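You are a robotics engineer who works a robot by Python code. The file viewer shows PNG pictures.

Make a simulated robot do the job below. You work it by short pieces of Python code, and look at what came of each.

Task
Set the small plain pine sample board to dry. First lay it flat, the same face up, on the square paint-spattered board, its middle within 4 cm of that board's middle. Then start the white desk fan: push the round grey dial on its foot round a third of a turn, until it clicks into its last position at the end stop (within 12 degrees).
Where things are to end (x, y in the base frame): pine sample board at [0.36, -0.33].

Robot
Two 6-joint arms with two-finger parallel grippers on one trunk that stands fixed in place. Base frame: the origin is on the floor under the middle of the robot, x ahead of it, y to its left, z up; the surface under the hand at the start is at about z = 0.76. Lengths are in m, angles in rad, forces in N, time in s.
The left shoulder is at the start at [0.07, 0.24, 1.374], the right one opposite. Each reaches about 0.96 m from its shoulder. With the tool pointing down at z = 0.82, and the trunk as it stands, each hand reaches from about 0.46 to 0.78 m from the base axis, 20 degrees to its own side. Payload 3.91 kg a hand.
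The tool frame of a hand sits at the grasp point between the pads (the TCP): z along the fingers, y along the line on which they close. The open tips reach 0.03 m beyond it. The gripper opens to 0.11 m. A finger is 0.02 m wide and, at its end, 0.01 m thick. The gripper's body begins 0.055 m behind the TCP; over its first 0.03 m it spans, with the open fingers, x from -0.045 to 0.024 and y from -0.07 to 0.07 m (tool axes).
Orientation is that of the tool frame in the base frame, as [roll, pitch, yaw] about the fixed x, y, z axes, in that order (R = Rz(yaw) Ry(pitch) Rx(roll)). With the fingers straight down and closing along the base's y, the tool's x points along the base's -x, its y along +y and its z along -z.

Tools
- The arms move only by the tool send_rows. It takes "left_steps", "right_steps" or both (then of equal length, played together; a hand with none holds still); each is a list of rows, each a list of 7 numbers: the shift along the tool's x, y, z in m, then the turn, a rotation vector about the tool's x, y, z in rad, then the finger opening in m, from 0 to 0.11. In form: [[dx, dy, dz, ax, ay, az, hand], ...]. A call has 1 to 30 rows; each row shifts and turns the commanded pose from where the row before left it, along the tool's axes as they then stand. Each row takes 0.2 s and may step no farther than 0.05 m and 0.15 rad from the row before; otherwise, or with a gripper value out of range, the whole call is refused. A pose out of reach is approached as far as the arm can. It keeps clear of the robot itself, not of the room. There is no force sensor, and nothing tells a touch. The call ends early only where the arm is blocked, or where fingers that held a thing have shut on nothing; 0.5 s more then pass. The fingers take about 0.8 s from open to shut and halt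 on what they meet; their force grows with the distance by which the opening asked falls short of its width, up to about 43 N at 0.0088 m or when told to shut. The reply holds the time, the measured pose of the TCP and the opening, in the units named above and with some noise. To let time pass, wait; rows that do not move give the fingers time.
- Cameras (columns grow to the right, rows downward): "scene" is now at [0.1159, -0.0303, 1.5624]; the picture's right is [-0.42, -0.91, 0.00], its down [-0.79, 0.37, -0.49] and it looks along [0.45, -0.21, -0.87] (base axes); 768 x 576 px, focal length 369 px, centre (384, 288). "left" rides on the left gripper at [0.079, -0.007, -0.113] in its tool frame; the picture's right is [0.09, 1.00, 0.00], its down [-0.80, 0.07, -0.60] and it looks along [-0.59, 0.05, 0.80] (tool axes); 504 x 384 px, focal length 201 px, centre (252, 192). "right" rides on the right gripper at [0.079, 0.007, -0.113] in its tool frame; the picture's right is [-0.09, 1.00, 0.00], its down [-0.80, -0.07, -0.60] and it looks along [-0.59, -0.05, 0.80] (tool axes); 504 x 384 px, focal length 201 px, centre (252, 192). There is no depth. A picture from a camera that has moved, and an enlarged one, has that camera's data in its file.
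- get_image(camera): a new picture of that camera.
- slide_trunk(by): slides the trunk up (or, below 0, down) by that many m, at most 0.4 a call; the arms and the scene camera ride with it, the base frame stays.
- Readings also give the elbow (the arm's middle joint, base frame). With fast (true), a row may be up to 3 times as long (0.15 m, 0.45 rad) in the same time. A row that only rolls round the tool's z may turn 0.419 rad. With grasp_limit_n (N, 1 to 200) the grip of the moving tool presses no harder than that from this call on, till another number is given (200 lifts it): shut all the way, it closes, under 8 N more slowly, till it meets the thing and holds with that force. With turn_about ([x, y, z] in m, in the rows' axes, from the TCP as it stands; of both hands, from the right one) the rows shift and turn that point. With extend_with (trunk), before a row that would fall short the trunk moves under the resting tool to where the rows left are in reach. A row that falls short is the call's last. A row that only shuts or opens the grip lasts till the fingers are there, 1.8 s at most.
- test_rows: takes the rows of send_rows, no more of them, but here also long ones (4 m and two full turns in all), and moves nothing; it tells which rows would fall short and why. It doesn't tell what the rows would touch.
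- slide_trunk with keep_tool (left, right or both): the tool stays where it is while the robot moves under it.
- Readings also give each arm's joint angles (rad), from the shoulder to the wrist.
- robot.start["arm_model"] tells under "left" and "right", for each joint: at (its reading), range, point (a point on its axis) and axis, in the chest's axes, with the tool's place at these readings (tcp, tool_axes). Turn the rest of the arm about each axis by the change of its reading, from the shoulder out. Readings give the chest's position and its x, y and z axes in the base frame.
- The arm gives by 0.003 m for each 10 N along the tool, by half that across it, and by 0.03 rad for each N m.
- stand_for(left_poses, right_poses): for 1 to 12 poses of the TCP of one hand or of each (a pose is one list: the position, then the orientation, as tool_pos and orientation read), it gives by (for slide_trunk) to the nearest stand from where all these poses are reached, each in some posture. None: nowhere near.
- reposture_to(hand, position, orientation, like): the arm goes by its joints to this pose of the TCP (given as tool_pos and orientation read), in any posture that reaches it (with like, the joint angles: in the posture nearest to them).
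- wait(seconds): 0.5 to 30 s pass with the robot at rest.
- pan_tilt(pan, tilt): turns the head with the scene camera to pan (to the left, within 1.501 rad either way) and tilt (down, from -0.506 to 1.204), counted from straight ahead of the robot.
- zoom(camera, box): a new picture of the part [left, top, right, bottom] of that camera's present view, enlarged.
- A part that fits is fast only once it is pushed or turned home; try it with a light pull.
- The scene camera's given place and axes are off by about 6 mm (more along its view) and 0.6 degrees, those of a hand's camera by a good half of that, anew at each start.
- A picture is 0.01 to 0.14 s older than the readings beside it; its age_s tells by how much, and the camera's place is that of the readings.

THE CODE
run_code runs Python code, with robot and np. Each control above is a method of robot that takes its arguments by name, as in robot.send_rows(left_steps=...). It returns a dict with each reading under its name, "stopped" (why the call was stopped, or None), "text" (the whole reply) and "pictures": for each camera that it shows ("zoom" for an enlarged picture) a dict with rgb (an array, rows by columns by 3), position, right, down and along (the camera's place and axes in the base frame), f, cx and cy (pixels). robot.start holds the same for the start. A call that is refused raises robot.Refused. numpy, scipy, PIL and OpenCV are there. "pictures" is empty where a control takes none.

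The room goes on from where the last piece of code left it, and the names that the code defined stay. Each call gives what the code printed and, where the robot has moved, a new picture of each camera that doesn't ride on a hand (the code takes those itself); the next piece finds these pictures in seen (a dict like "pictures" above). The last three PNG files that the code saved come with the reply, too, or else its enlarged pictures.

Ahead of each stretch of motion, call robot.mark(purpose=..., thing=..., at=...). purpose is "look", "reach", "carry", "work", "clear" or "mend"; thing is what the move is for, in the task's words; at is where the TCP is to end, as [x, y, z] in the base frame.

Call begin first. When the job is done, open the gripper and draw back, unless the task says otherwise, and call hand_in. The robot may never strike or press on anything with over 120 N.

Request:
begin()

```text
The code runs in /workdir/runs/start0.
t: 0.0
left_tool_pos: [0.342, 0.3392, 1.0966]
left_orientation: [-3.14, -0.001, 3.142]
left_finger_gap: 0.1101
left_joint angles: [-0.693, 2.384, 0.0, 2.456, 1.311, -0.578, 1.335]
left_elbow: [0.2762, 0.5218, 1.592]
right_tool_pos: [0.4317, -0.5414, 1.096]
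right_orientation: [3.14, -0.002, -3.141]
right_finger_gap: 0.11
right_joint angles: [-0.086, 1.391, 0.0, 1.916, 1.372, -1.55, 0.34]
right_elbow: [0.0841, -0.6436, 1.2992]
trunk travel left (down, up): [-0.869, 0.071]
chest position: [0.0033, 0.0001, 1.3736]
chest axes: [[1.0, 0.0002, -0.0021], [-0.0002, 1.0, 0.0007], [0.0021, -0.0007, 1.0]]
head pan, tilt: [-0.438, 1.052]
at 0 s; pictures: scene
```

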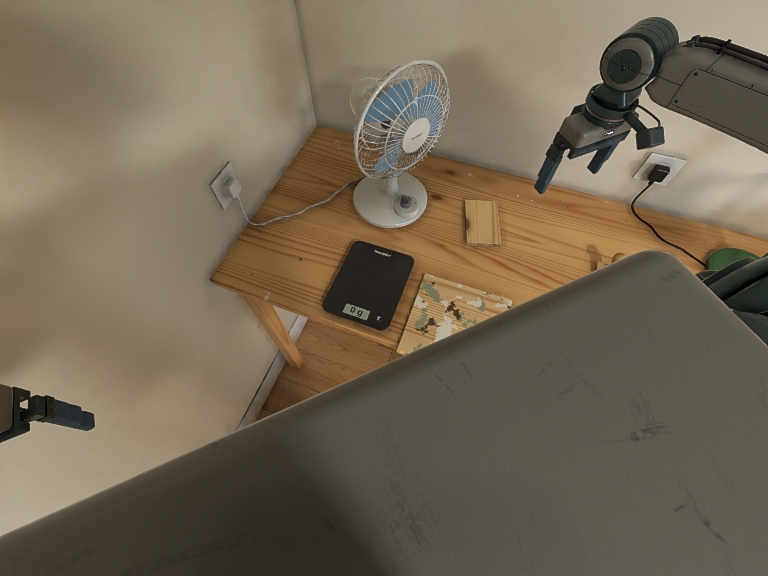

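```python
from PIL import Image
import json
print(robot.start.keys())
print(robot.start['arm_model'])
s=robot.start['pictures']['scene']
print({k:v for k,v in s.items() if k!='rgb'})
z1=robot.zoom(camera='scene',box=[340,150,460,240])
z2=robot.zoom(camera='scene',box=[420,180,548,276])
r=robot.get_image(camera='right')
Image.fromarray(z1['pictures']['zoom']['rgb']).save('z1.png')
Image.fromarray(z2['pictures']['zoom']['rgb']).save('z2.png')
Image.fromarray(r['pictures']['right']['rgb']).save('r.png')
print(r['text'])
print({k:v for k,v in z1['pictures']['zoom'].items() if k!='rgb'})
```

```text
dict_keys(['stopped', 'text', 't', 'left_tool_pos', 'left_orientation', 'left_finger_gap', 'left_joint angles', 'left_elbow', 'right_tool_pos', 'right_orientation', 'right_finger_gap', 'right_joint angles', 'right_elbow', 'trunk travel left (down, up)', 'chest position', 'chest axes', 'head pan, tilt', 'pictures', 'arm_model'])
{'left': {'at': [-0.69272, 2.38395, 0.0, 2.45585, 1.31004, -0.57701, 1.33553], 'range': [[-1.15192, 2.96706], [-0.40143, 2.56563], [0.0, 0.0], [0.03491, 2.51327], [-2.86234, 2.86234], [-2.00713, 2.00713], [-3.00197, 3.00197]], 'point': [[0.0671, 0.1667, 0.0007], [0.0671, 0.2409, 0.0007], [0.124, 0.3255, 0.0695], [0.2723, 0.5228, 0.2173], [0.305, 0.4702, 0.1182], [0.3368, 0.3398, -0.0866], [0.337, 0.3397, -0.1416]], 'axis': [[0.0, -1.0, 0.0007], [0.7708, -0.0004, -0.6371], [0.0, 0.0, 0.0], [-0.4378, 0.7261, -0.5302], [-0.1299, 0.5325, 0.8364], [-0.9724, -0.2331, -0.0026], [-0.0033, 0.0024, 1.0]], 'slides': [False, False, False, False, False, False, False], 'tcp': [0.3375, 0.3394, -0.2766], 'tool_axes': [[-1.0, -0.0001, -0.0033], [0.0, 1.0, -0.0024], [0.0033, -0.0024, -1.0]]}, 'right': {'at': [-0.0857, 1.39068, 0.0, 1.9169, 1.37253, -1.55003, 0.33964], 'range':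 [[-1.15192, 2.96706], [-0.40143, 2.56563], [0.0, 0.0], [0.03491, 2.51327], [-2.86234, 2.86234], [-2.00713, 2.00713], [-3.00197, 3.00197]], 'point': [[0.0671, -0.1649, 0.0009], [0.0671, -0.2391, 0.001], [0.0653, -0.3601, -0.0209], [0.0809, -0.6425, -0.0736], [0.196, -0.6226, -0.0796], [0.4267, -0.5409, -0.0841], [0.4269, -0.5409, -0.1391]], 'axis': [[0.0, -1.0, 0.0007], [-0.9965, 0.0001, 0.0835], [0.0, 0.0, 0.0], [0.0821, -0.1785, 0.9805], [0.9425, 0.3338, -0.0182], [0.3339, -0.9426, 0.0014], [0.003, -0.0005, -1.0]], 'slides': [False, False, False, False, False, False, False], 'tcp': [0.4273, -0.5409, -0.2741], 'tool_axes': [[-1.0, -0.0008, -0.003], [-0.0008, 1.0, -0.0005], [0.003, -0.0005, -1.0]]}}
{'position': array([ 0.1159, -0.0303,  1.5624]), 'right': array([-4.232e-01, -9.060e-01,  3.000e-04]), 'down': array([-0.7879,  0.3679, -0.4937]), 'along': array([ 0.4472, -0.2092, -0.8696]), 'f': 369.4, 'cx': 384.0, 'cy': 288.0, 'age_s': 0.047}
taken
{'position': array([ 0.1159, -0.0303,  1.5624]), 'right': array([-4.232e-01, -9.060e-01,  3.000e-04]), 'down': array([-0.7879,  0.3679, -0.4937]), 'along': array([ 0.4472, -0.2092, -0.8696]), 'f': 2364.1, 'cx': 281.6, 'cy': 883.2, 'age_s': 0.047}
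at 0 s; pictures: z1.png, z2.png, r.png
```

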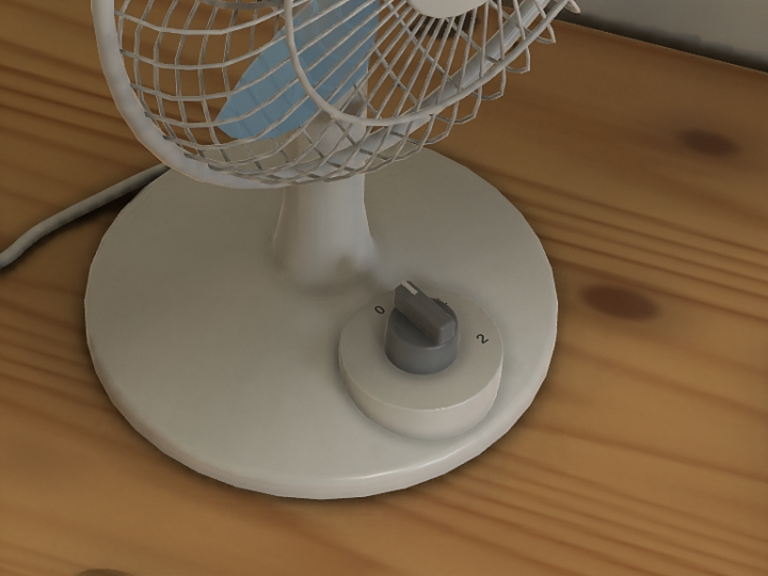

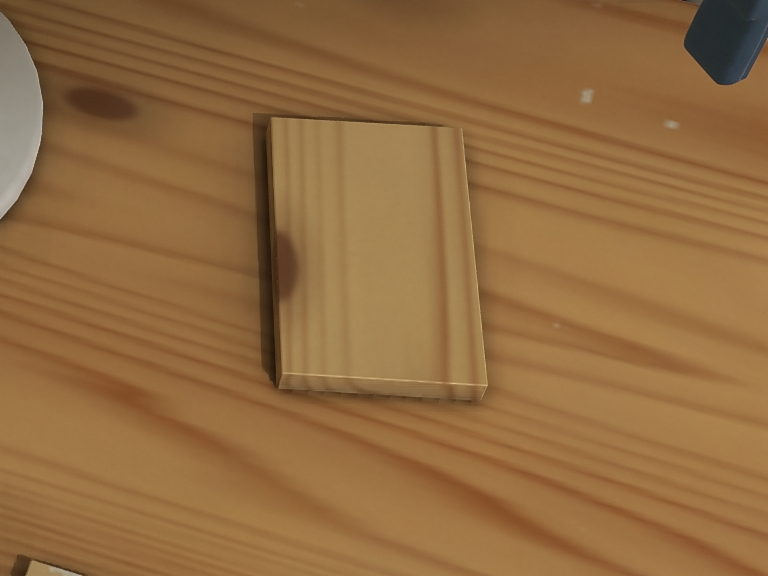

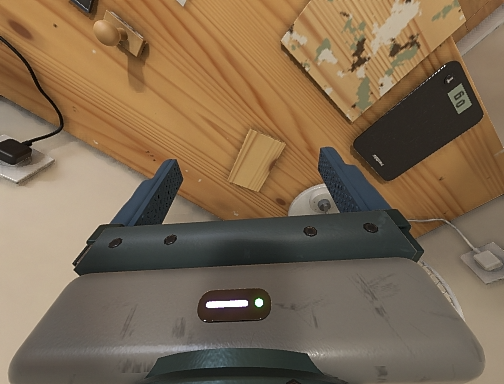

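```python
P={}
def Z(cam,box,name):
    z=robot.zoom(camera=cam,box=box)['pictures']['zoom']
    P[name]=z
    Image.fromarray(z['rgb']).save(name+'.png')
    return z
def G(cam,name):
    z=robot.get_image(camera=cam)['pictures'][cam]
    P[name]=z
    Image.fromarray(z['rgb']).save(name+'.png')
    return z
P['z1']=z1['pictures']['zoom'];P['z2']=z2['pictures']['zoom'];P['r']=r['pictures']['right'];P['s']=s
def ray(p,u,v):
    if isinstance(p,str): p=P[p]
    d=np.array(p['along'])+np.array(p['right'])*(u-p['cx'])/p['f']+np.array(p['down'])*(v-p['cy'])/p['f']
    return np.array(p['position']),d/np.linalg.norm(d)
def onz(p,u,v,z):
    o,d=ray(p,u,v); return o+d*(z-o[2])/d[2]
def tri(*obs):
    A=np.zeros((3,3));b=np.zeros(3)
    rs=[ray(*o) for o in obs]
    for o,d in rs:
        M=np.eye(3)-np.outer(d,d);A+=M;b+=M@o
    x=np.linalg.solve(A,b)
    return x,[np.linalg.norm(np.cross(x-o,d)) for o,d in rs]
def proj(p,x):
    if isinstance(p,str): p=P[p]
    d=np.array(x)-p['position']
    zz=d@p['along']
    return np.stack([p['cx']+p['f']*(d@p['right'])/zz,p['cy']+p['f']*(d@p['down'])/zz],-1)
Z('right',[210,115,315,195],'rb')
Z('right',[280,165,364,229],'rd')
G('left','l')
print(P['rb']['rgb'].shape,P['r']['position'])
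```

```text
(384, 504, 3) [ 0.3534 -0.5349  1.211 ]
at 0 s; pictures: rb.png, rd.png, l.png
```

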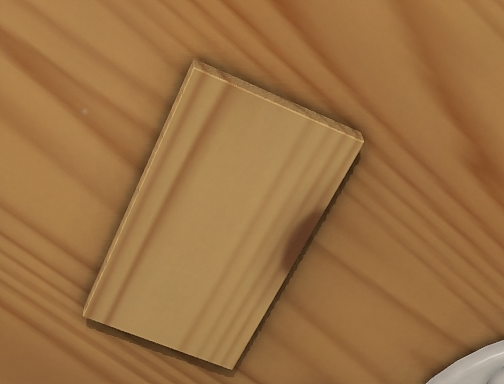

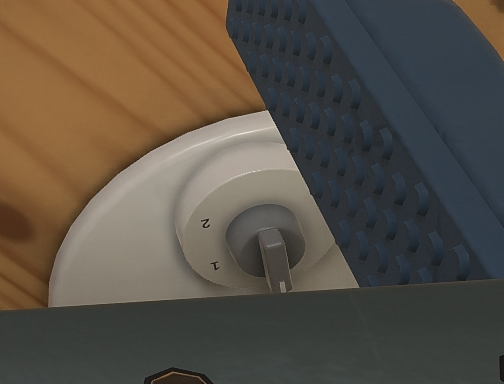

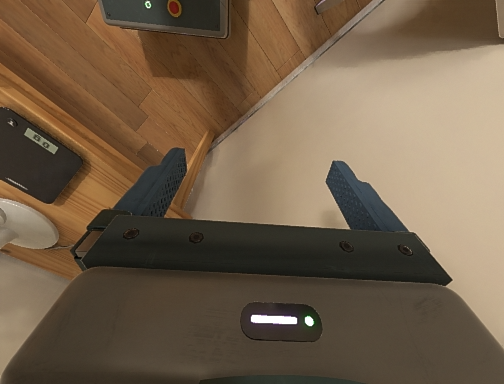

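```python
np.set_printoptions(precision=4,suppress=True)
pairs={'FL':((271,117),(232,368)),'FR':((462,128),(83,316)),'NR':((487,385),(193,67)),'NL':((282,373),(363,141)),'NRb':((483,401),(196,60)),'NLb':((279,389),(360,132))}
C={}
for k,(a,b) in pairs.items():
    x,e=tri(('z2',*a),('rb',*b));C[k]=x;print(k,x,np.round(e,4))
print('2',tri(('z1',482,339),('rd',205,223)))
print('mark',tri(('z1',413,292),('rd',282,283)))
Z('scene',[384,182,432,218],'zd')
Z('scene',[385,255,525,360],'zs')
Z('right',[270,0,480,160],'rs')
```

```text
FL [ 0.6767 -0.5461  0.7791] [0.0043 0.0043]
FR [ 0.6328 -0.6226  0.7813] [0.0033 0.0033]
NR [ 0.5045 -0.5513  0.7804] [0.0031 0.0031]
NL [ 0.5479 -0.4745  0.7787] [0.0037 0.0037]
NRb [ 0.5031 -0.5502  0.7724] [0.0021 0.0021]
NLb [ 0.5473 -0.4746  0.7684] [0.0032 0.0032]
2 (array([ 0.7065, -0.4014,  0.8023]), [np.float64(0.004240022017218534), np.float64(0.004240022017218512)])
mark (array([ 0.7205, -0.3742,  0.8288]), [np.float64(0.004404547912177058), np.float64(0.004404547912177258)])
at 0 s; pictures: zd.png, zs.png, rs.png
```

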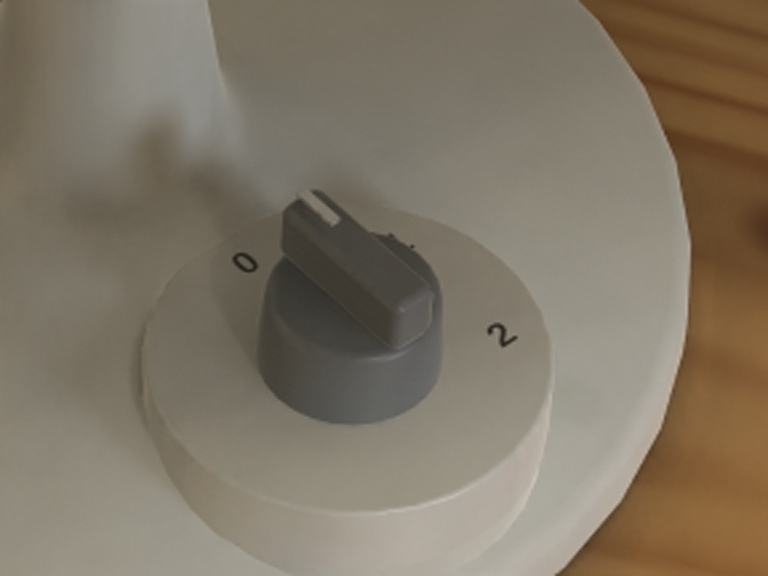

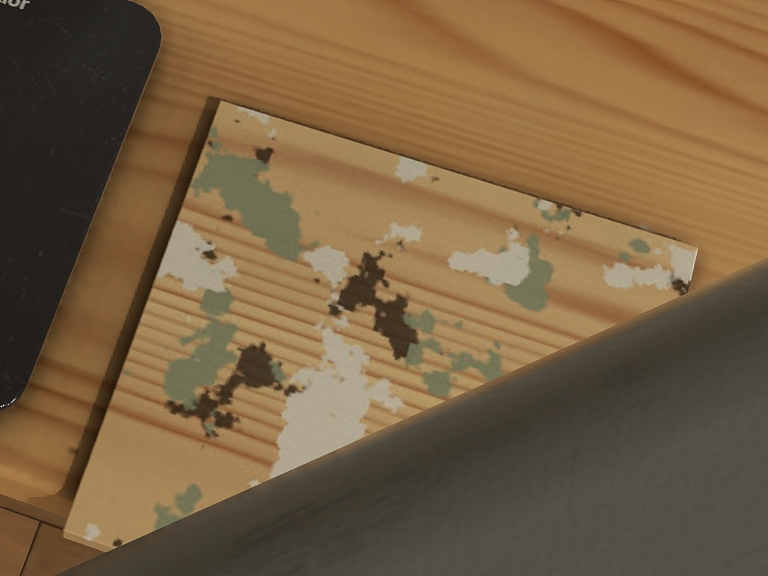

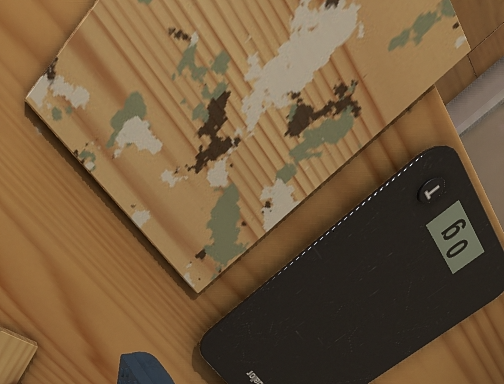

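```python
pairs={'FL':((220,100),(197,292)),'FR':((697,248),(25,99)),'NL':((64,534),(470,48))}
B={}
for k,(a,b) in pairs.items():
    x,e=tri(('zs',*a),('rs',*b));B[k]=x;print(k,x,np.round(e,4))
print((B['FR']+B['NL'])/2,np.linalg.norm(B['FL']-B['FR']),np.linalg.norm(B['FL']-B['NL']))
for z in (0.76,0.77,0.78):
    print(z,[onz('rs',*b,z) for a,b in pairs.values()],[onz('zs',*a,z) for a,b in pairs.values()])
# table features
print('speck',tri(('z2',556,325),('rb',85,112)))
print('knot',tri(('z2',101,103),('r',281,201)))
c=np.mean([C[k] for k in ('FL','FR','NR','NL')],0);print(c)
print(np.linalg.norm(C['FL']-C['FR']),np.linalg.norm(C['FL']-C['NL']), np.degrees(np.arctan2(*(C['FL']-C['NL'])[1::-1])),np.degrees(np.arctan2(*(C['FR']-C['NR'])[1::-1])))
Z('scene',[290,45,540,233],'zf')
Z('left',[0,160,126,256],'lf')
Z('scene',[540,160,768,331],'zr')
```

```text
FL [ 0.5113 -0.3317  0.7739] [0.0045 0.0045]
FR [ 0.3571 -0.4851  0.776 ] [0.0026 0.0026]
NL [ 0.3566 -0.177   0.7718] [0.0037 0.0037]
[ 0.3569 -0.331   0.7739] 0.21748712591840308 0.21882509764361124
0.76 [array([ 0.5115, -0.3269,  0.76  ]), array([ 0.3549, -0.4843,  0.76  ]), array([ 0.3531, -0.1692,  0.76  ])] [array([ 0.5234, -0.3369,  0.76  ]), array([ 0.3645, -0.4933,  0.76  ]), array([ 0.364 , -0.1782,  0.76  ])]
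0.77 [array([ 0.508 , -0.3315,  0.77  ]), array([ 0.3548, -0.4854,  0.77  ]), array([ 0.3531, -0.1773,  0.77  ])] [array([ 0.5183, -0.3331,  0.77  ]), array([ 0.3614, -0.4875,  0.77  ]), array([ 0.3609, -0.1764,  0.77  ])]
0.78 [array([ 0.5045, -0.3361,  0.78  ]), array([ 0.3548, -0.4866,  0.78  ]), array([ 0.3531, -0.1854,  0.78  ])] [array([ 0.5133, -0.3293,  0.78  ]), array([ 0.3583, -0.4818,  0.78  ]), array([ 0.3578, -0.1746,  0.78  ])]
speck (array([ 0.5247, -0.6049,  0.7701]), [np.float64(0.0028001607987711906), np.float64(0.0028001607987711507)])
knot (array([ 0.726 , -0.4844,  0.7669]), [np.float64(0.005623636182876413), np.float64(0.005623636182876483)])
[ 0.5905 -0.5486  0.7799]
0.08823683994938579 0.14736850660173395 -29.096552613623107 -29.055777515370725
at 0 s; pictures: zf.png, lf.png, zr.png
```

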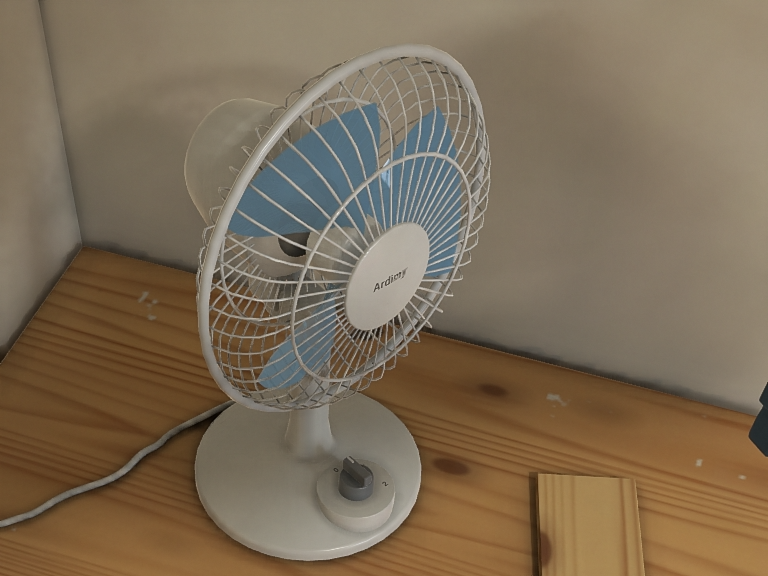

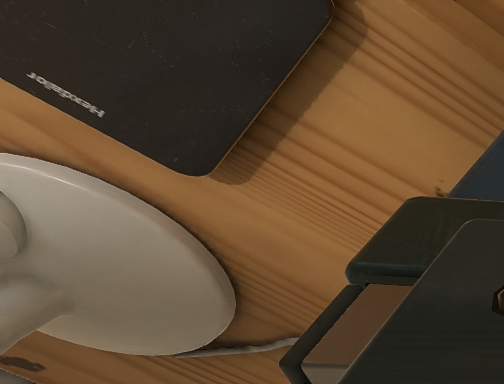

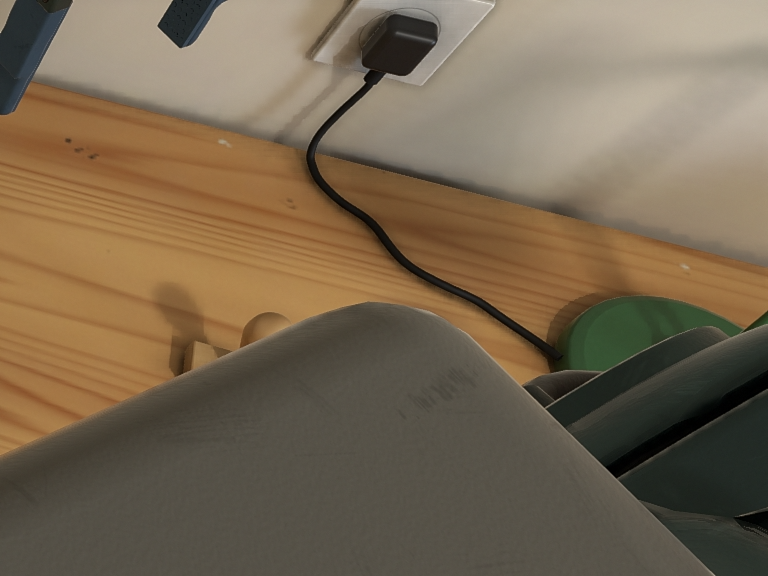

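```python
from scipy.optimize import least_squares
from scipy.spatial.transform import Rotation as Rot
import cv2
def fitcirc(pts):
    pts=np.array(pts)[:,:2]
    A=np.c_[2*pts,np.ones(len(pts))];b=(pts**2).sum(1)
    x=np.linalg.lstsq(A,b,rcond=None)[0]
    r=np.sqrt(x[2]+x[0]**2+x[1]**2)
    return x[:2],r,np.std(np.linalg.norm(pts-x[:2],axis=1))
pts=[(86,300),(100,240),(135,197),(165,172),(440,153),(490,186),(535,235),(555,290),(530,380),(470,440),(400,468),(300,477),(200,452),(120,390)]
for z in (0.775,0.785): print('foot',z,fitcirc([onz('z1',*p,z) for p in pts]))
pts=[(143,350),(160,290),(215,238),(420,213),(490,252),(540,315),(551,380),(520,445),(450,493),(360,512),(260,495),(180,440)]
for z in (0.795,0.802): print('boss',z,fitcirc([onz('zd',*p,z) for p in pts]), onz('zd',244,263,z),onz('zd',502,335,z),onz('zd',402,240,z))
pts=[(183,228),(195,198),(225,177),(262,170),(296,172),(335,245),(322,268),(240,290),(205,275),(188,252)]
for z in (0.795,0.802): print('boss r',z,fitcirc([onz('rd',*p,z) for p in pts]), onz('rd',205,223,z),onz('rd',215,266,z))
Z('scene',[330,55,490,185],'zc')
Z('right',[400,250,504,350],'rc')
```

```text
foot 0.775 (array([ 0.787 , -0.3632]), np.float64(0.1041509806596574), np.float64(0.0004962484362904273))
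foot 0.785 (array([ 0.7784, -0.3589]), np.float64(0.10282826055983885), np.float64(0.0004899460685447877))
boss 0.795 (array([ 0.7249, -0.3807]), np.float64(0.034941458877182315), np.float64(0.00020928647672691002)) [ 0.7512 -0.3739  0.795 ] [ 0.7176 -0.4068  0.795 ] [ 0.7443 -0.4012  0.795 ]
boss 0.802 (array([ 0.7193, -0.3775]), np.float64(0.03462273303388108), np.float64(0.00020737742624854865)) [ 0.7454 -0.3708  0.802 ] [ 0.7121 -0.4034  0.802 ] [ 0.7386 -0.3978  0.802 ]
boss r 0.795 (array([ 0.7137, -0.3733]), np.float64(0.03583310806340843), np.float64(0.00182347044704188)) [ 0.7071 -0.3997  0.795 ] [ 0.7332 -0.3927  0.795 ]
boss r 0.802 (array([ 0.7077, -0.376 ]), np.float64(0.03523014711042363), np.float64(0.0017927870500965032)) [ 0.7012 -0.4019  0.802 ] [ 0.7268 -0.3951  0.802 ]
at 0 s; pictures: zc.png, rc.png
```

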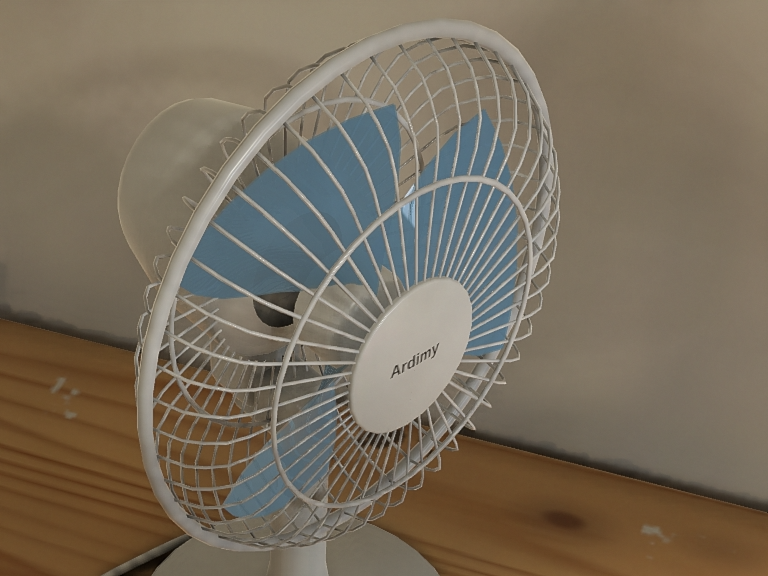

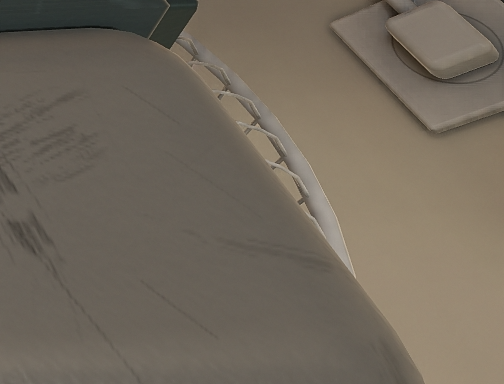

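```python
ringpts=[('zc',p) for p in [(440,29),(400,36),(350,58),(300,93),(250,145),(215,195),(180,260),(158,320),(146,380),(148,440),(165,495),(200,532),(250,545),(490,37),(525,72),(545,120),(551,180),(480,385),(430,440)]]+[('rc',p) for p in [(195,50),(250,100),(290,160),(320,210),(345,265)]]
def nrm(az,el): return np.array([np.cos(az)*np.cos(el),np.sin(az)*np.cos(el),np.sin(el)])
def circ(c,n,R,N=720):
    a=np.cross(n,[0,0,1.]) if abs(n[2])<.99 else np.array([1.,0,0]);a=a/np.linalg.norm(a);b=np.cross(n,a);t=np.linspace(0,2*np.pi,N)
    return c+R*(np.outer(np.cos(t),a)+np.outer(np.sin(t),b))
hub=[('zc',p) for p in [(445,279),(470,300),(465,350),(430,408),(385,432),(355,415),(352,375),(375,325),(410,290)]]
mid=[('zc',p) for p in [(470,178),(420,192),(360,238),(310,305),(280,380),(277,450),(300,497),(340,503),(515,200),(530,250),(515,325),(470,415)]]
def dist(pts,c,n,R):
    X=circ(c,n,R,2000);out=[]
    for nm,p in pts:
        o,d=ray(nm,*p);out.append(np.min(np.linalg.norm(np.cross(X-o,d),axis=1)))
    return out
def res(x):
    n=nrm(x[3],x[4])
    return np.array(dist(ringpts,x[:3],n,x[5])+dist(hub,x[:3]+n*x[6],n,x[7])+dist(mid,x[:3]+n*x[8],n,x[9]))
for az in (-2.9,-2.5,-2.0):
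    sol=least_squares(res,[0.74,-0.38,1.03,az,0.1,0.14,0.05,0.04,0.04,0.09],diff_step=1e-3)
    print(sol.x,np.degrees(sol.x[3:5]),np.abs(sol.fun).max())
AM=robot.start['arm_model']['right']
def fk(q,chest=np.array([0.0033,0.0001,1.3736]),AM=AM,allp=False):
    T=np.eye(4);pts=[]
    for i in range(7):
        ax=np.array(AM['axis'][i]);p=np.array(AM['point'][i])
        pts.append(T[:3,:3]@p+T[:3,3]+chest)
        if np.linalg.norm(ax)<.5: continue
        R=Rot.from_rotvec(ax/np.linalg.norm(ax)*(q[i]-AM['at'][i])).as_matrix()
        M=np.eye(4);M[:3,:3]=R;M[:3,3]=p-R@p;T=T@M
    pos=T[:3,:3]@np.array(AM['tcp'])+T[:3,3]+chest
    R=T[:3,:3]@np.array(AM['tool_axes']).T
    return (pos,R,np.array(pts)) if allp else (pos,R)
print(fk(robot.start['right_joint angles'],allp=True))
```

```text
[ 0.7375 -0.3684  1.035  -2.8926  0.0024  0.1299  0.0412  0.0393  0.0359
  0.0823] [-165.7329    0.139 ] 0.002861949155385832
[ 0.7378 -0.3685  1.0347 -2.8917  0.0033  0.13    0.0412  0.0393  0.036
  0.0823] [-165.6831    0.1877] 0.002850489163651781
[ 0.5192 -0.3062  1.6295 -2.242   0.5127  0.4977 -0.0231  0.4579 -0.0026
  0.4936] [-128.4574   29.3765] 0.0038184176580806257
(array([ 0.4306, -0.5413,  1.0994]), array([[-1.    ,  0.0004,  0.0027],
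       [ 0.0004,  1.    , -0.0014],
       [-0.0027, -0.0014, -1.    ]]), array([[ 0.0704, -0.1648,  1.3745],
       [ 0.0704, -0.239 ,  1.3746],
       [ 0.0686, -0.36  ,  1.3527],
       [ 0.0842, -0.6424,  1.3001],
       [ 0.1993, -0.6226,  1.2941],
       [ 0.4301, -0.5411,  1.2894],
       [ 0.4303, -0.5412,  1.2344]]))
at 0 s; pictures: none, as the robot has not moved
```

```python
from scipy.spatial.transform import Slerp
def Rrpy(o): return Rot.from_euler('xyz',o).as_matrix()
RD=np.diag([-1.,1,-1])
def Rtool(yaw_deg,tilt_deg=0):
    # fingers down, leaned forward (along yaw) by tilt
    return Rot.from_euler('z',yaw_deg,degrees=True).as_matrix()@Rot.from_euler('y',-tilt_deg,degrees=True).as_matrix()@RD
cur={'p':np.array(robot.start['right_tool_pos']),'R':Rrpy(robot.start['right_orientation']),'g':0.11}
def to_rows(poses,st=None):
    st=st or cur
    p,R=st['p'],st['R'];rows=[]
    for (p2,R2,g) in poses:
        rows.append([float(v) for v in list(R.T@(p2-p))+list(Rot.from_matrix(R.T@R2).as_rotvec())+[g]]);p,R=p2,R2
    return rows
def ease(n):
    t=np.arange(1,n+1)/n
    return 0.5-0.5*np.cos(np.pi*t)
def bez(ctrl,s):
    c=[np.array(x,float) for x in ctrl]
    while len(c)>1: c=[a*(1-s)+b*s for a,b in zip(c[:-1],c[1:])]
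    return c[0]
def path(ctrl,R2,g2,n,st=None,rot_end=1.0):
    st=st or cur
    ctrl=[st['p']]+list(ctrl)
    ss=np.linspace(0,1,400);X=np.array([bez(ctrl,s) for s in ss]);L=np.r_[0,np.cumsum(np.linalg.norm(np.diff(X,axis=0),axis=1))]+ss*1e-9
    sl=Slerp([0,1],Rot.from_matrix([st['R'],R2]))
    return [(bez(ctrl,np.interp(e*L[-1],L,ss)),sl(min(1,e/rot_end)).as_matrix(),st['g']+(g2-st['g'])*e) for e in ease(n)]
LOG=[]
def go(poses,**kw):
    out=robot.send_rows(right_steps=to_rows(poses),**kw)
    cur.update(p=poses[-1][0],R=poses[-1][1],g=poses[-1][2]);LOG.append(out)
    Rm=Rrpy(out['right_orientation'])
    print('t',out['t'],'stopped',out['stopped'],'pos',out['right_tool_pos'],'err',np.array(out['right_tool_pos'])-cur['p'],'rot err',Rot.from_matrix(Rm@cur['R'].T).as_rotvec(),'gap',out['right_finger_gap'],'q',out['right_joint angles'],'chest',out.get('chest position'))
    return out
pre=np.array([0.590,-0.548,0.865])
ps=path([[0.56,-0.547,1.05],[0.590,-0.548,0.96],pre],Rtool(-29),0.11,12)
print(robot.test_rows(right_steps=to_rows(ps+[(np.array([0.59,-0.548,0.79]),Rtool(-29),0.11),(np.array([0.47,-0.44,0.86]),Rtool(-37),0.11),(np.array([0.357,-0.331,0.80]),Rtool(-45),0.11)]))['text'])
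robot.mark(purpose='reach',thing='pine sample board',at=[0.590,-0.548,0.795])
o=go(ps)
print(o['pictures'].keys())
G('right','r2');Z('right',[126,60,378,252],'r2b');Z('right',[378,100,504,196],'r2d')
```

```text
every row is in reach
t 3.6 stopped None pos [0.5889, -0.5494, 0.866] err [-0.0011 -0.0014  0.001 ] rot err [ 0.0028 -0.0004  0.0006] gap 0.11 q [0.447, 0.546, 0.0, 1.091, 0.489, -1.595, 0.264] chest [0.0035, -0.0017, 1.3734]
dict_keys([])
at 4 s; pictures: scene, r2.png, r2b.png, r2d.png
```

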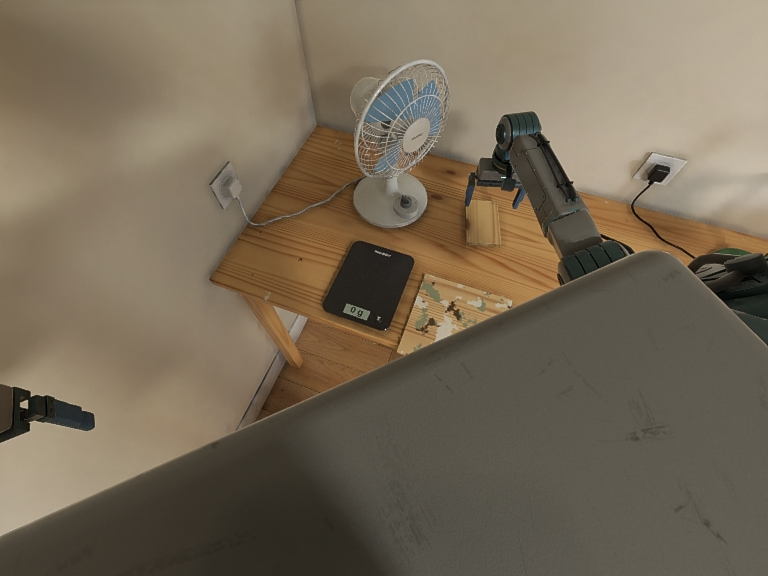

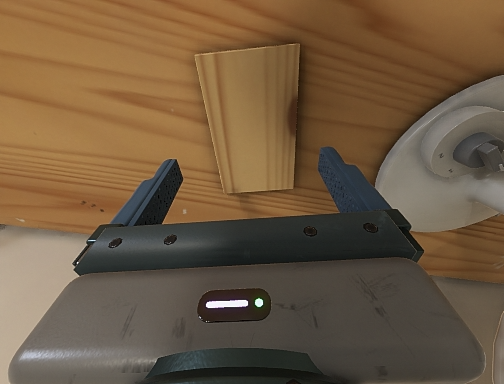

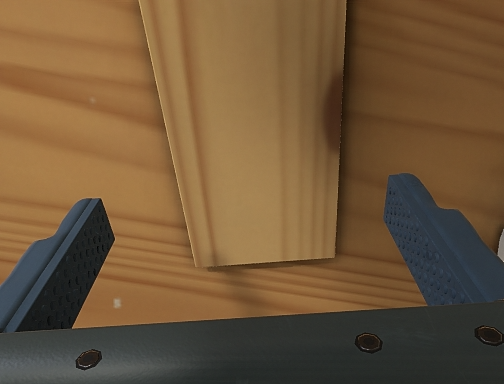

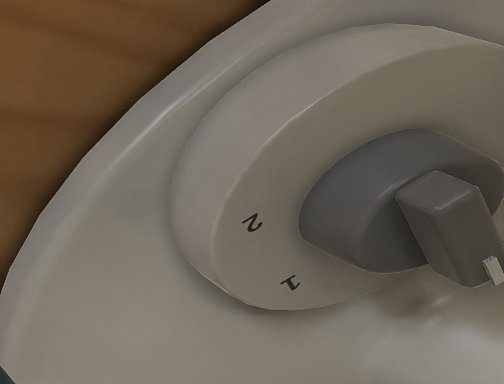

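```python
Z('right',[185,20,311,116],'r2n')
P['s2']=seen['scene']
Z('scene',[450,160,546,232],'s2h')
print('FL',tri(('rb',232,368),('r2b',335,257)))
print('FR',tri(('rb',83,316),('r2b',197,266)))
print('speck',tri(('rb',85,112),('r2b',92,100)))
print('2',tri(('rd',205,223),('r2d',252,222)))
print('1',tri(('rd',215,266),('r2d',290,283)))
pm=np.array(o['right_tool_pos']);Rm=Rrpy(o['right_orientation'])
for y in (-.055,.055):
    for x in (-.01,.01):
        X=pm+Rm@[x,y,.03];print(x,y,proj('r2b',X),proj('s2h',X))
```

```text
FL (array([ 0.6906, -0.5466,  0.7533]), [np.float64(0.00012807633117808376), np.float64(0.00012807633117780355)])
FR (array([ 0.6388, -0.6255,  0.7639]), [np.float64(0.001006575364580126), np.float64(0.0010065753645801608)])
speck (array([ 0.5247, -0.6059,  0.7602]), [np.float64(0.001353725466422466), np.float64(0.0013537254664225179)])
2 (array([ 0.6954, -0.4036,  0.8077]), [np.float64(0.0007569529307748088), np.float64(0.0007569529307748791)])
1 (array([ 0.7237, -0.3955,  0.8043]), [np.float64(0.0009392231457318237), np.float64(0.0009392231457315687)])
-0.01 -0.055 [122.5174 239.3146] [480.2041 373.8437]
0.01 -0.055 [108.5635 197.367 ] [486.4555 421.2928]
-0.01 0.055 [382.7769 220.0128] [138.2513 355.355 ]
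0.01 0.055 [388.2115 174.9694] [140.9237 402.4432]
at 4 s; pictures: r2n.png, s2h.png
```

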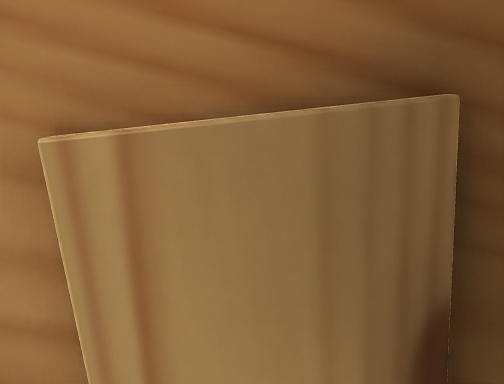

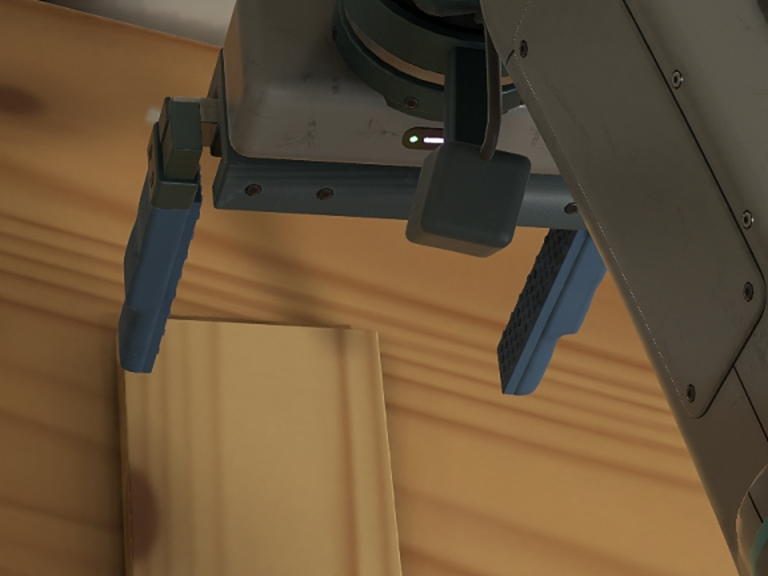

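```python
CAM={'z1':'s','z2':'s','zd':'s','zs':'s','zf':'s','zc':'s','zr':'s','s':'s','s2':'s','s2h':'s','r':'r','rb':'r','rd':'r','rs':'r','rc':'r','r2':'r','r2b':'r','r2d':'r','r2n':'r'}
OBS={
'FL':[('z2',271,117),('rb',232,368),('r2b',335,257)],
'FR':[('z2',462,128),('rb',83,316),('r2b',197,266),('s2h',377,331)],
'NR':[('z2',487,385),('rb',193,67),('r2n',39,142)],
'NL':[('z2',282,373),('rb',363,141),('r2n',459,96)],
'NRb':[('z2',483,401),('rb',196,60)],
'NLb':[('z2',279,389),('rb',360,132)],
'speck':[('z2',556,325),('rb',85,112),('r2b',92,100)],
'speck2':[('z2',587,96),('r2b',117,303)],
'two':[('zd',502,335),('rd',205,223),('r2d',252,222)],
'one':[('rd',215,266),('r2d',290,283)],
'bFL':[('zs',220,100),('rs',197,292)],
'bFR':[('zs',697,248),('rs',25,99)],
'bNL':[('zs',64,534),('rs',470,48)],
}
TIPS=[('s2h',pm,Rm,(.01,-1),(503,393)),('s2h',pm,Rm,(-.01,-1),(498,349)),('s2h',pm,Rm,(.01,1),(151,372)),
('r2b',pm,Rm,(.01,-1),(101,198)),('r2b',pm,Rm,(-.01,-1),(115,239)),('r2b',pm,Rm,(.01,1),(389,176)),('r2b',pm,Rm,(-.01,1),(384,220))]
OFF={'s':np.zeros(6),'r':np.zeros(6)}
def corr(nm,off=None):
    p=P[nm];x=(off or OFF)[CAM[nm]]
    A=np.array([p['right'],p['down'],p['along']]).T
    A2=A@Rot.from_rotvec(x[3:]).as_matrix()
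    return dict(position=p['position']+A@x[:3],right=A2[:,0],down=A2[:,1],along=A2[:,2],f=p['f'],cx=p['cx'],cy=p['cy'])
PLANES=[['FL','FR','NR','NL'],['speck','speck2','NRb','NLb'],['two','one'],['bFL','bFR','bNL']]
def BA():
    names=list(OBS)
    x0=np.r_[np.zeros(12),0.056,np.concatenate([tri(*OBS[k])[0] for k in names])]
    def res(x):
        off={'s':x[:6],'r':x[6:12]};cs={n:corr(n,off) for n in set([o[0] for k in names for o in OBS[k]]+[t[0] for t in TIPS])}
        r=list(x[:3]/np.array([.004,.004,.007]))+list(x[3:6]/.007)+list(x[6:9]/np.array([.0022,.0022,.004]))+list(x[9:12]/.004)+[(x[12]-.056)/.001]
        X={k:x[13+3*i:16+3*i] for i,k in enumerate(names)}
        for k in names:
            for nm,u,v in OBS[k]:
                r+=list((proj(cs[nm],X[k])-[u,v])/cs[nm]['f']/(.0012 if CAM[nm]=='s' else .003))
        for nm,p,R,(a,b),uv in TIPS:
            r+=list((proj(cs[nm],p+R@[a,b*x[12],.03])-uv)/cs[nm]['f']/(.002 if CAM[nm]=='s' else .006))
        for pl in PLANES:
            zz=np.array([X[k][2] for k in pl]);r+=list((zz-zz.mean())/.0005)
        return np.array(r)
    sol=least_squares(res,x0,x_scale=.01)
    x=sol.x;OFF['s']=x[:6];OFF['r']=x[6:12]
    sd=np.sqrt(np.diag(np.linalg.inv(sol.jac.T@sol.jac)))
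    print('off',x[:13],'rms',np.sqrt(np.mean(sol.fun**2)),np.abs(sol.fun).max())
    X={k:x[13+3*i:16+3*i] for i,k in enumerate(names)}
    for i,k in enumerate(names): print(k,X[k],sd[13+3*i:16+3*i])
    return X
X=BA()
c=np.mean([X[k] for k in ('FL','FR','NR','NL')],0);print(c, Rm.T@(c-pm))
print(np.linalg.norm(X['FL']-X['FR']),np.linalg.norm(X['NL']-X['NR']),np.linalg.norm(X['FL']-X['NL']), np.degrees(np.arctan2(*(X['FL']-X['NL'])[1::-1])),np.degrees(np.arctan2(*(X['FR']-X['NR'])[1::-1])))
print((X['bFR']+X['bNL'])/2)
```

```text
off [ 0.0002  0.0025  0.0007 -0.0079 -0.0027 -0.0059  0.0003 -0.0003  0.0025
 -0.0001  0.006   0.0017  0.0559] rms 0.33188529585763005 1.496441624910673
FL [ 0.6789 -0.5424  0.77  ] [0.0014 0.001  0.002 ]
FR [ 0.6356 -0.62    0.77  ] [0.0012 0.0012 0.002 ]
NR [ 0.5056 -0.5487  0.77  ] [0.0009 0.0009 0.002 ]
NL [ 0.5486 -0.4703  0.77  ] [0.0009 0.0008 0.002 ]
NRb [ 0.5051 -0.5486  0.7596] [0.0014 0.0013 0.0023]
NLb [ 0.5479 -0.4709  0.7595] [0.0015 0.0013 0.0023]
speck [ 0.5261 -0.603   0.7595] [0.0009 0.0012 0.0023]
speck2 [ 0.6347 -0.6942  0.7595] [0.0014 0.002  0.0023]
two [ 0.7067 -0.3965  0.7957] [0.0018 0.0012 0.0022]
one [ 0.7326 -0.3897  0.7957] [0.0022 0.0014 0.0023]
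bFL [ 0.5108 -0.3268  0.7666] [0.0016 0.0014 0.0026]
bFR [ 0.3563 -0.4824  0.7666] [0.0012 0.0013 0.0026]
bNL [ 0.3539 -0.1718  0.7666] [0.0017 0.0021 0.0026]
[ 0.5922 -0.5454  0.77  ] [-0.001   0.0049  0.096 ]
0.08896304969369574 0.08935485587710634 0.14885878562102026 -28.92647358725837 -28.77494995253272
[ 0.3551 -0.3271  0.7666]
at 4 s; pictures: none, as the robot has not moved
```

```python
gp=np.array([0.593,-0.5442,0.7918])
robot.mark(purpose='reach',thing='pine sample board',at=gp.tolist())
ps=path([[0.593,-0.5442,0.835],gp],Rtool(-28.9),0.11,6)
ps+=[(gp,Rtool(-28.9),0.075)]
o3=go(ps,grasp_limit_n=25)
G('right','r3');Z('scene',[440,180,536,252],'s3h');CAM.update(r3='r',s3h='s')
```

```text
t 6.5 stopped None pos [0.5927, -0.5454, 0.7944] err [-0.0003 -0.0012  0.0026] rot err [ 0.0005 -0.0003 -0.0012] gap 0.0893 q [0.482, 0.48, 0.0, 0.864, 0.429, -1.408, 0.197] chest [0.0034, -0.0016, 1.3735]
at 6 s; pictures: scene, r3.png, s3h.png
```

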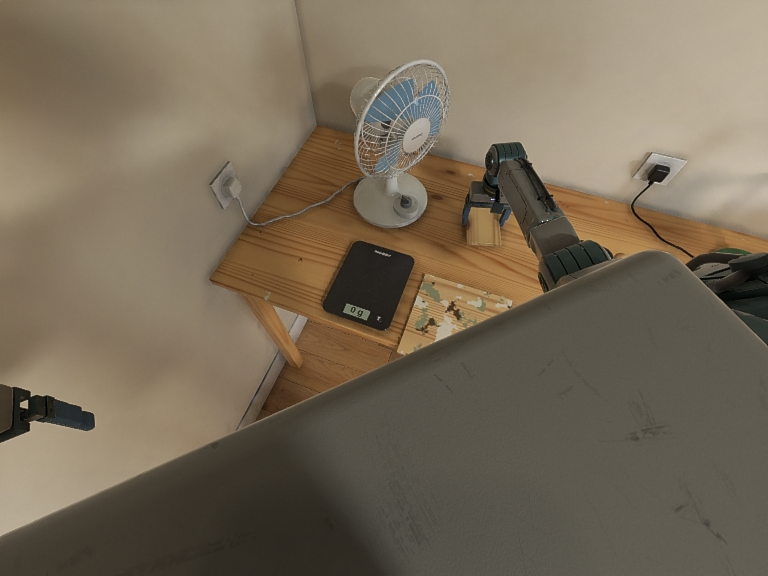

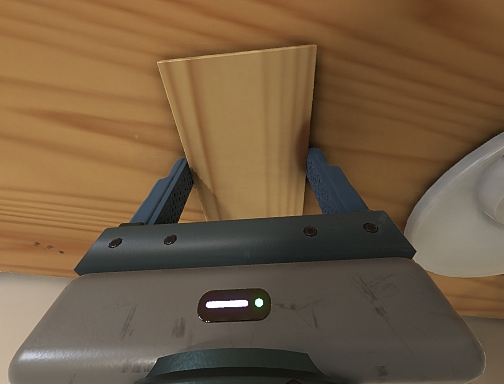

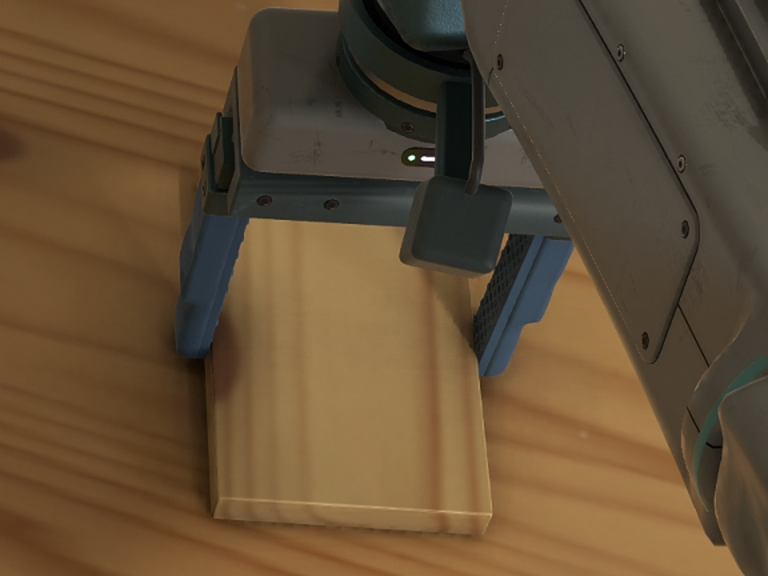

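```python
Z('right',[150,135,234,199],'r3a');Z('right',[275,125,359,189],'r3b');Z('right',[150,20,325,153],'r3n');CAM.update(r3a='r',r3b='r',r3n='r')
```

```text
at 6 s; pictures: r3a.png, r3b.png, r3n.png
```

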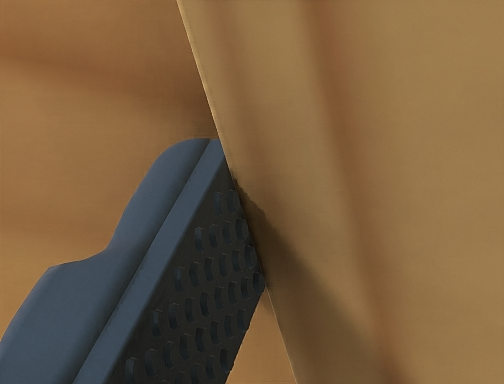

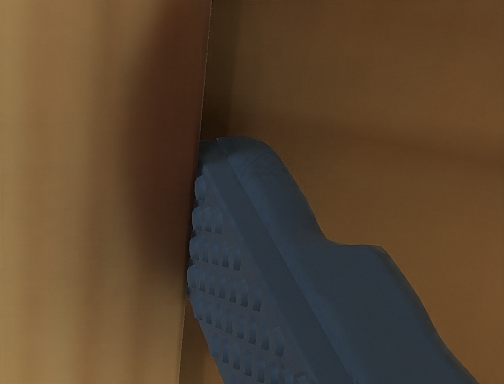

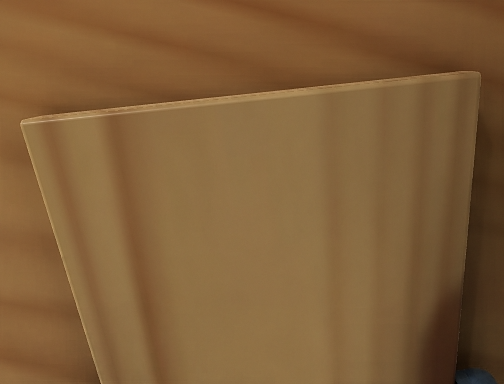

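```python
for z in (0.764,0.767,0.77,0.773):
    a=onz(corr('r3n'),22,124,z);b=onz(corr('r3n'),480,78,z)
    e1=onz(corr('r3a'),245,218,z);e2=onz(corr('r3b'),193,218,z)
    print(z,a,b,np.linalg.norm(a-b),np.linalg.norm(e1-e2))
OBS['NR'].append(('r3n',22,124));OBS['NL'].append(('r3n',480,78))
OBS['NR'].append(('s3h',492,513));OBS['NL'].append(('s3h',218,497))
OBS['NRb']+= [('s3h',487,535),('r3n',23,119)];OBS['NLb']+=[('s3h',214,518),('r3n',476,72)]
X=BA()
```

```text
0.764 [ 0.504  -0.5502  0.764 ] [ 0.5493 -0.4691  0.764 ] 0.09284403157354247 0.09317218833297802
0.767 [ 0.5045 -0.5491  0.767 ] [ 0.5488 -0.4697  0.767 ] 0.09087144273081309 0.09119262738497305
0.77 [ 0.505 -0.548  0.77 ] [ 0.5483 -0.4704  0.77  ] 0.08889885388808369 0.0892130664369682
0.773 [ 0.5055 -0.5469  0.773 ] [ 0.5478 -0.471   0.773 ] 0.0869262650453543 0.08723350548896337
off [ 0.0003  0.0019  0.0015 -0.0083 -0.0024 -0.0069  0.0001 -0.0004  0.0031
 -0.      0.0066  0.0017  0.0557] rms 0.5020147154600213 1.658195289390508
FL [ 0.6784 -0.5422  0.7706] [0.0013 0.001  0.0019]
FR [ 0.6353 -0.6197  0.7706] [0.0012 0.0011 0.0019]
NR [ 0.5055 -0.5482  0.7706] [0.0008 0.0008 0.0018]
NL [ 0.5484 -0.4708  0.7706] [0.0009 0.0007 0.0018]
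NRb [ 0.5036 -0.5497  0.762 ] [0.0009 0.0008 0.0018]
NLb [ 0.5481 -0.4695  0.7618] [0.0009 0.0008 0.0018]
speck [ 0.5261 -0.6021  0.7617] [0.0009 0.001  0.0019]
speck2 [ 0.6335 -0.6921  0.7618] [0.0013 0.0015 0.0019]
two [ 0.7067 -0.3967  0.7954] [0.0017 0.0011 0.0022]
one [ 0.7326 -0.3899  0.7954] [0.0021 0.0014 0.0023]
bFL [ 0.5107 -0.3271  0.767 ] [0.0016 0.0013 0.0025]
bFR [ 0.3565 -0.4826  0.767 ] [0.0012 0.0012 0.0025]
bNL [ 0.354  -0.1724  0.767 ] [0.0016 0.0018 0.0025]
at 6 s; pictures: none, as the robot has not moved
```

```python
pl=np.array([0.358,-0.3285,0.820])
robot.mark(purpose='carry',thing='pine sample board',at=[0.358,-0.3285,0.80])
ps=path([[0.593,-0.5442,0.88],[0.475,-0.436,0.87],[0.358,-0.3285,0.88],pl],Rtool(-44.7),0.075,14)
o4=go(ps)
G('right','r4');Z('scene',[385,230,545,350],'s4h');Z('right',[150,20,325,153],'r4n');CAM.update(r4='r',s4h='s',r4n='r')
```

```text
t 10.3 stopped None pos [0.3562, -0.3299, 0.8211] err [-0.0018 -0.0014  0.0011] rot err [-0.0061 -0.001  -0.0004] gap 0.0892 q [-0.243, 0.304, 0.0, 1.948, 0.291, -1.686, 0.89] chest [0.0023, -0.0001, 1.3736]
at 10 s; pictures: scene, r4.png, s4h.png, r4n.png
```

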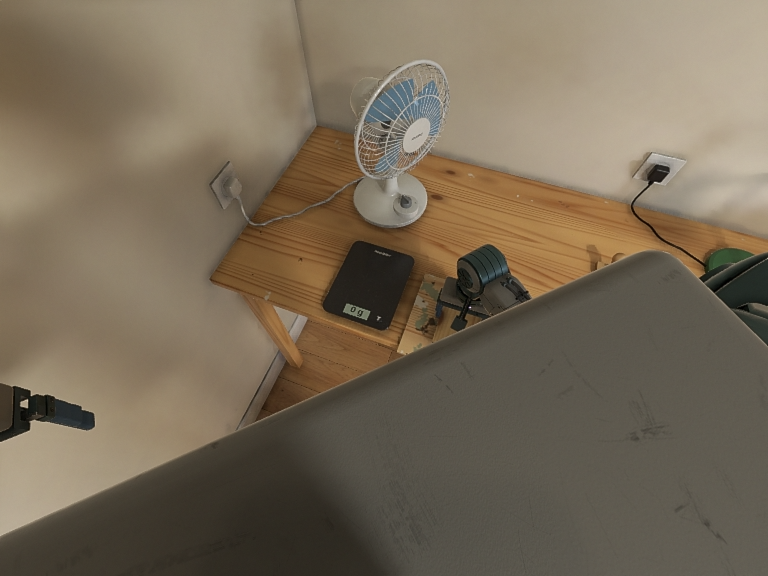

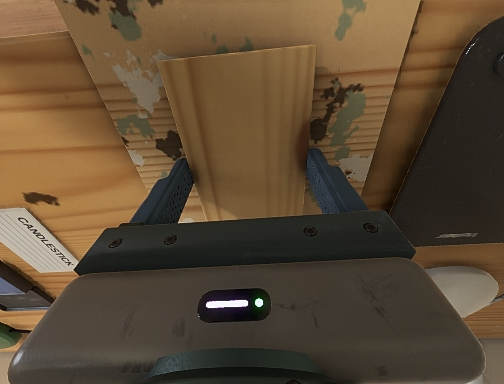

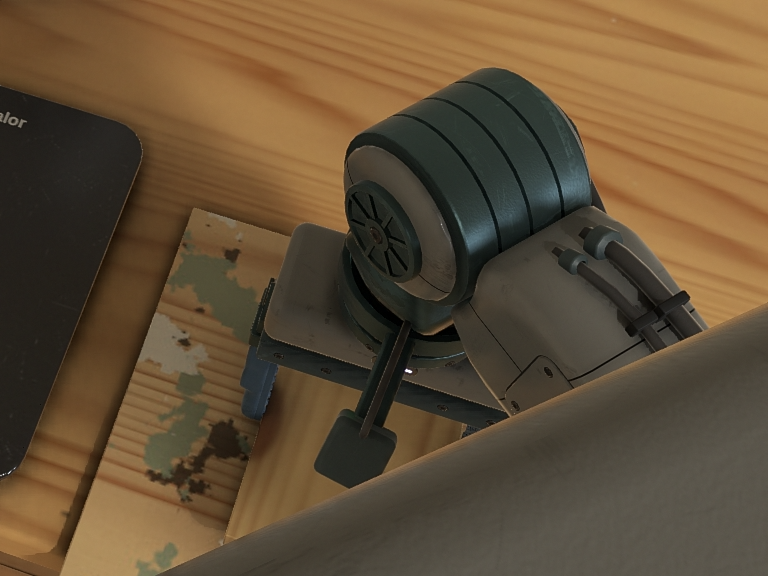

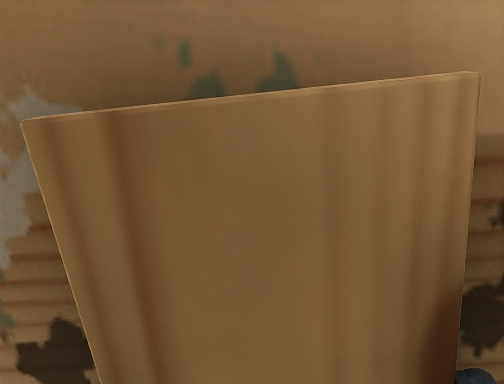

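```python
Z('right',[300,70,426,166],'r4a');Z('right',[330,20,435,100],'r4b');Z('right',[330,130,414,194],'r4c');CAM.update(r4a='r',r4b='r',r4c='r')
u=np.array([np.sin(np.radians(44.7)),np.cos(np.radians(44.7)),0])
for z in (0.762,0.766,0.77):
    pts=[onz(corr('r4'),*p,z) for p in [(56,0),(147,190),(421,0),(362,190)]]
    print(z,[round(float(p@u),4) for p in pts],np.array(o4['right_tool_pos'])@u)
print([X[k]@u for k in ('bFL','bNL','bFR')])
Z('scene',[388,335,428,365],'s4e');CAM['s4e']='s'
```

```text
0.762 [-0.0939, -0.0953, 0.1306, 0.1291] 0.016056446710401323
0.766 [-0.0911, -0.0925, 0.1281, 0.1266] 0.016056446710401323
0.77 [-0.0884, -0.0897, 0.1256, 0.1242] 0.016056446710401323
[np.float64(0.12673690270328333), np.float64(0.12640945398477646), np.float64(-0.09224967372411232)]
at 10 s; pictures: r4b.png, r4c.png, s4e.png
```

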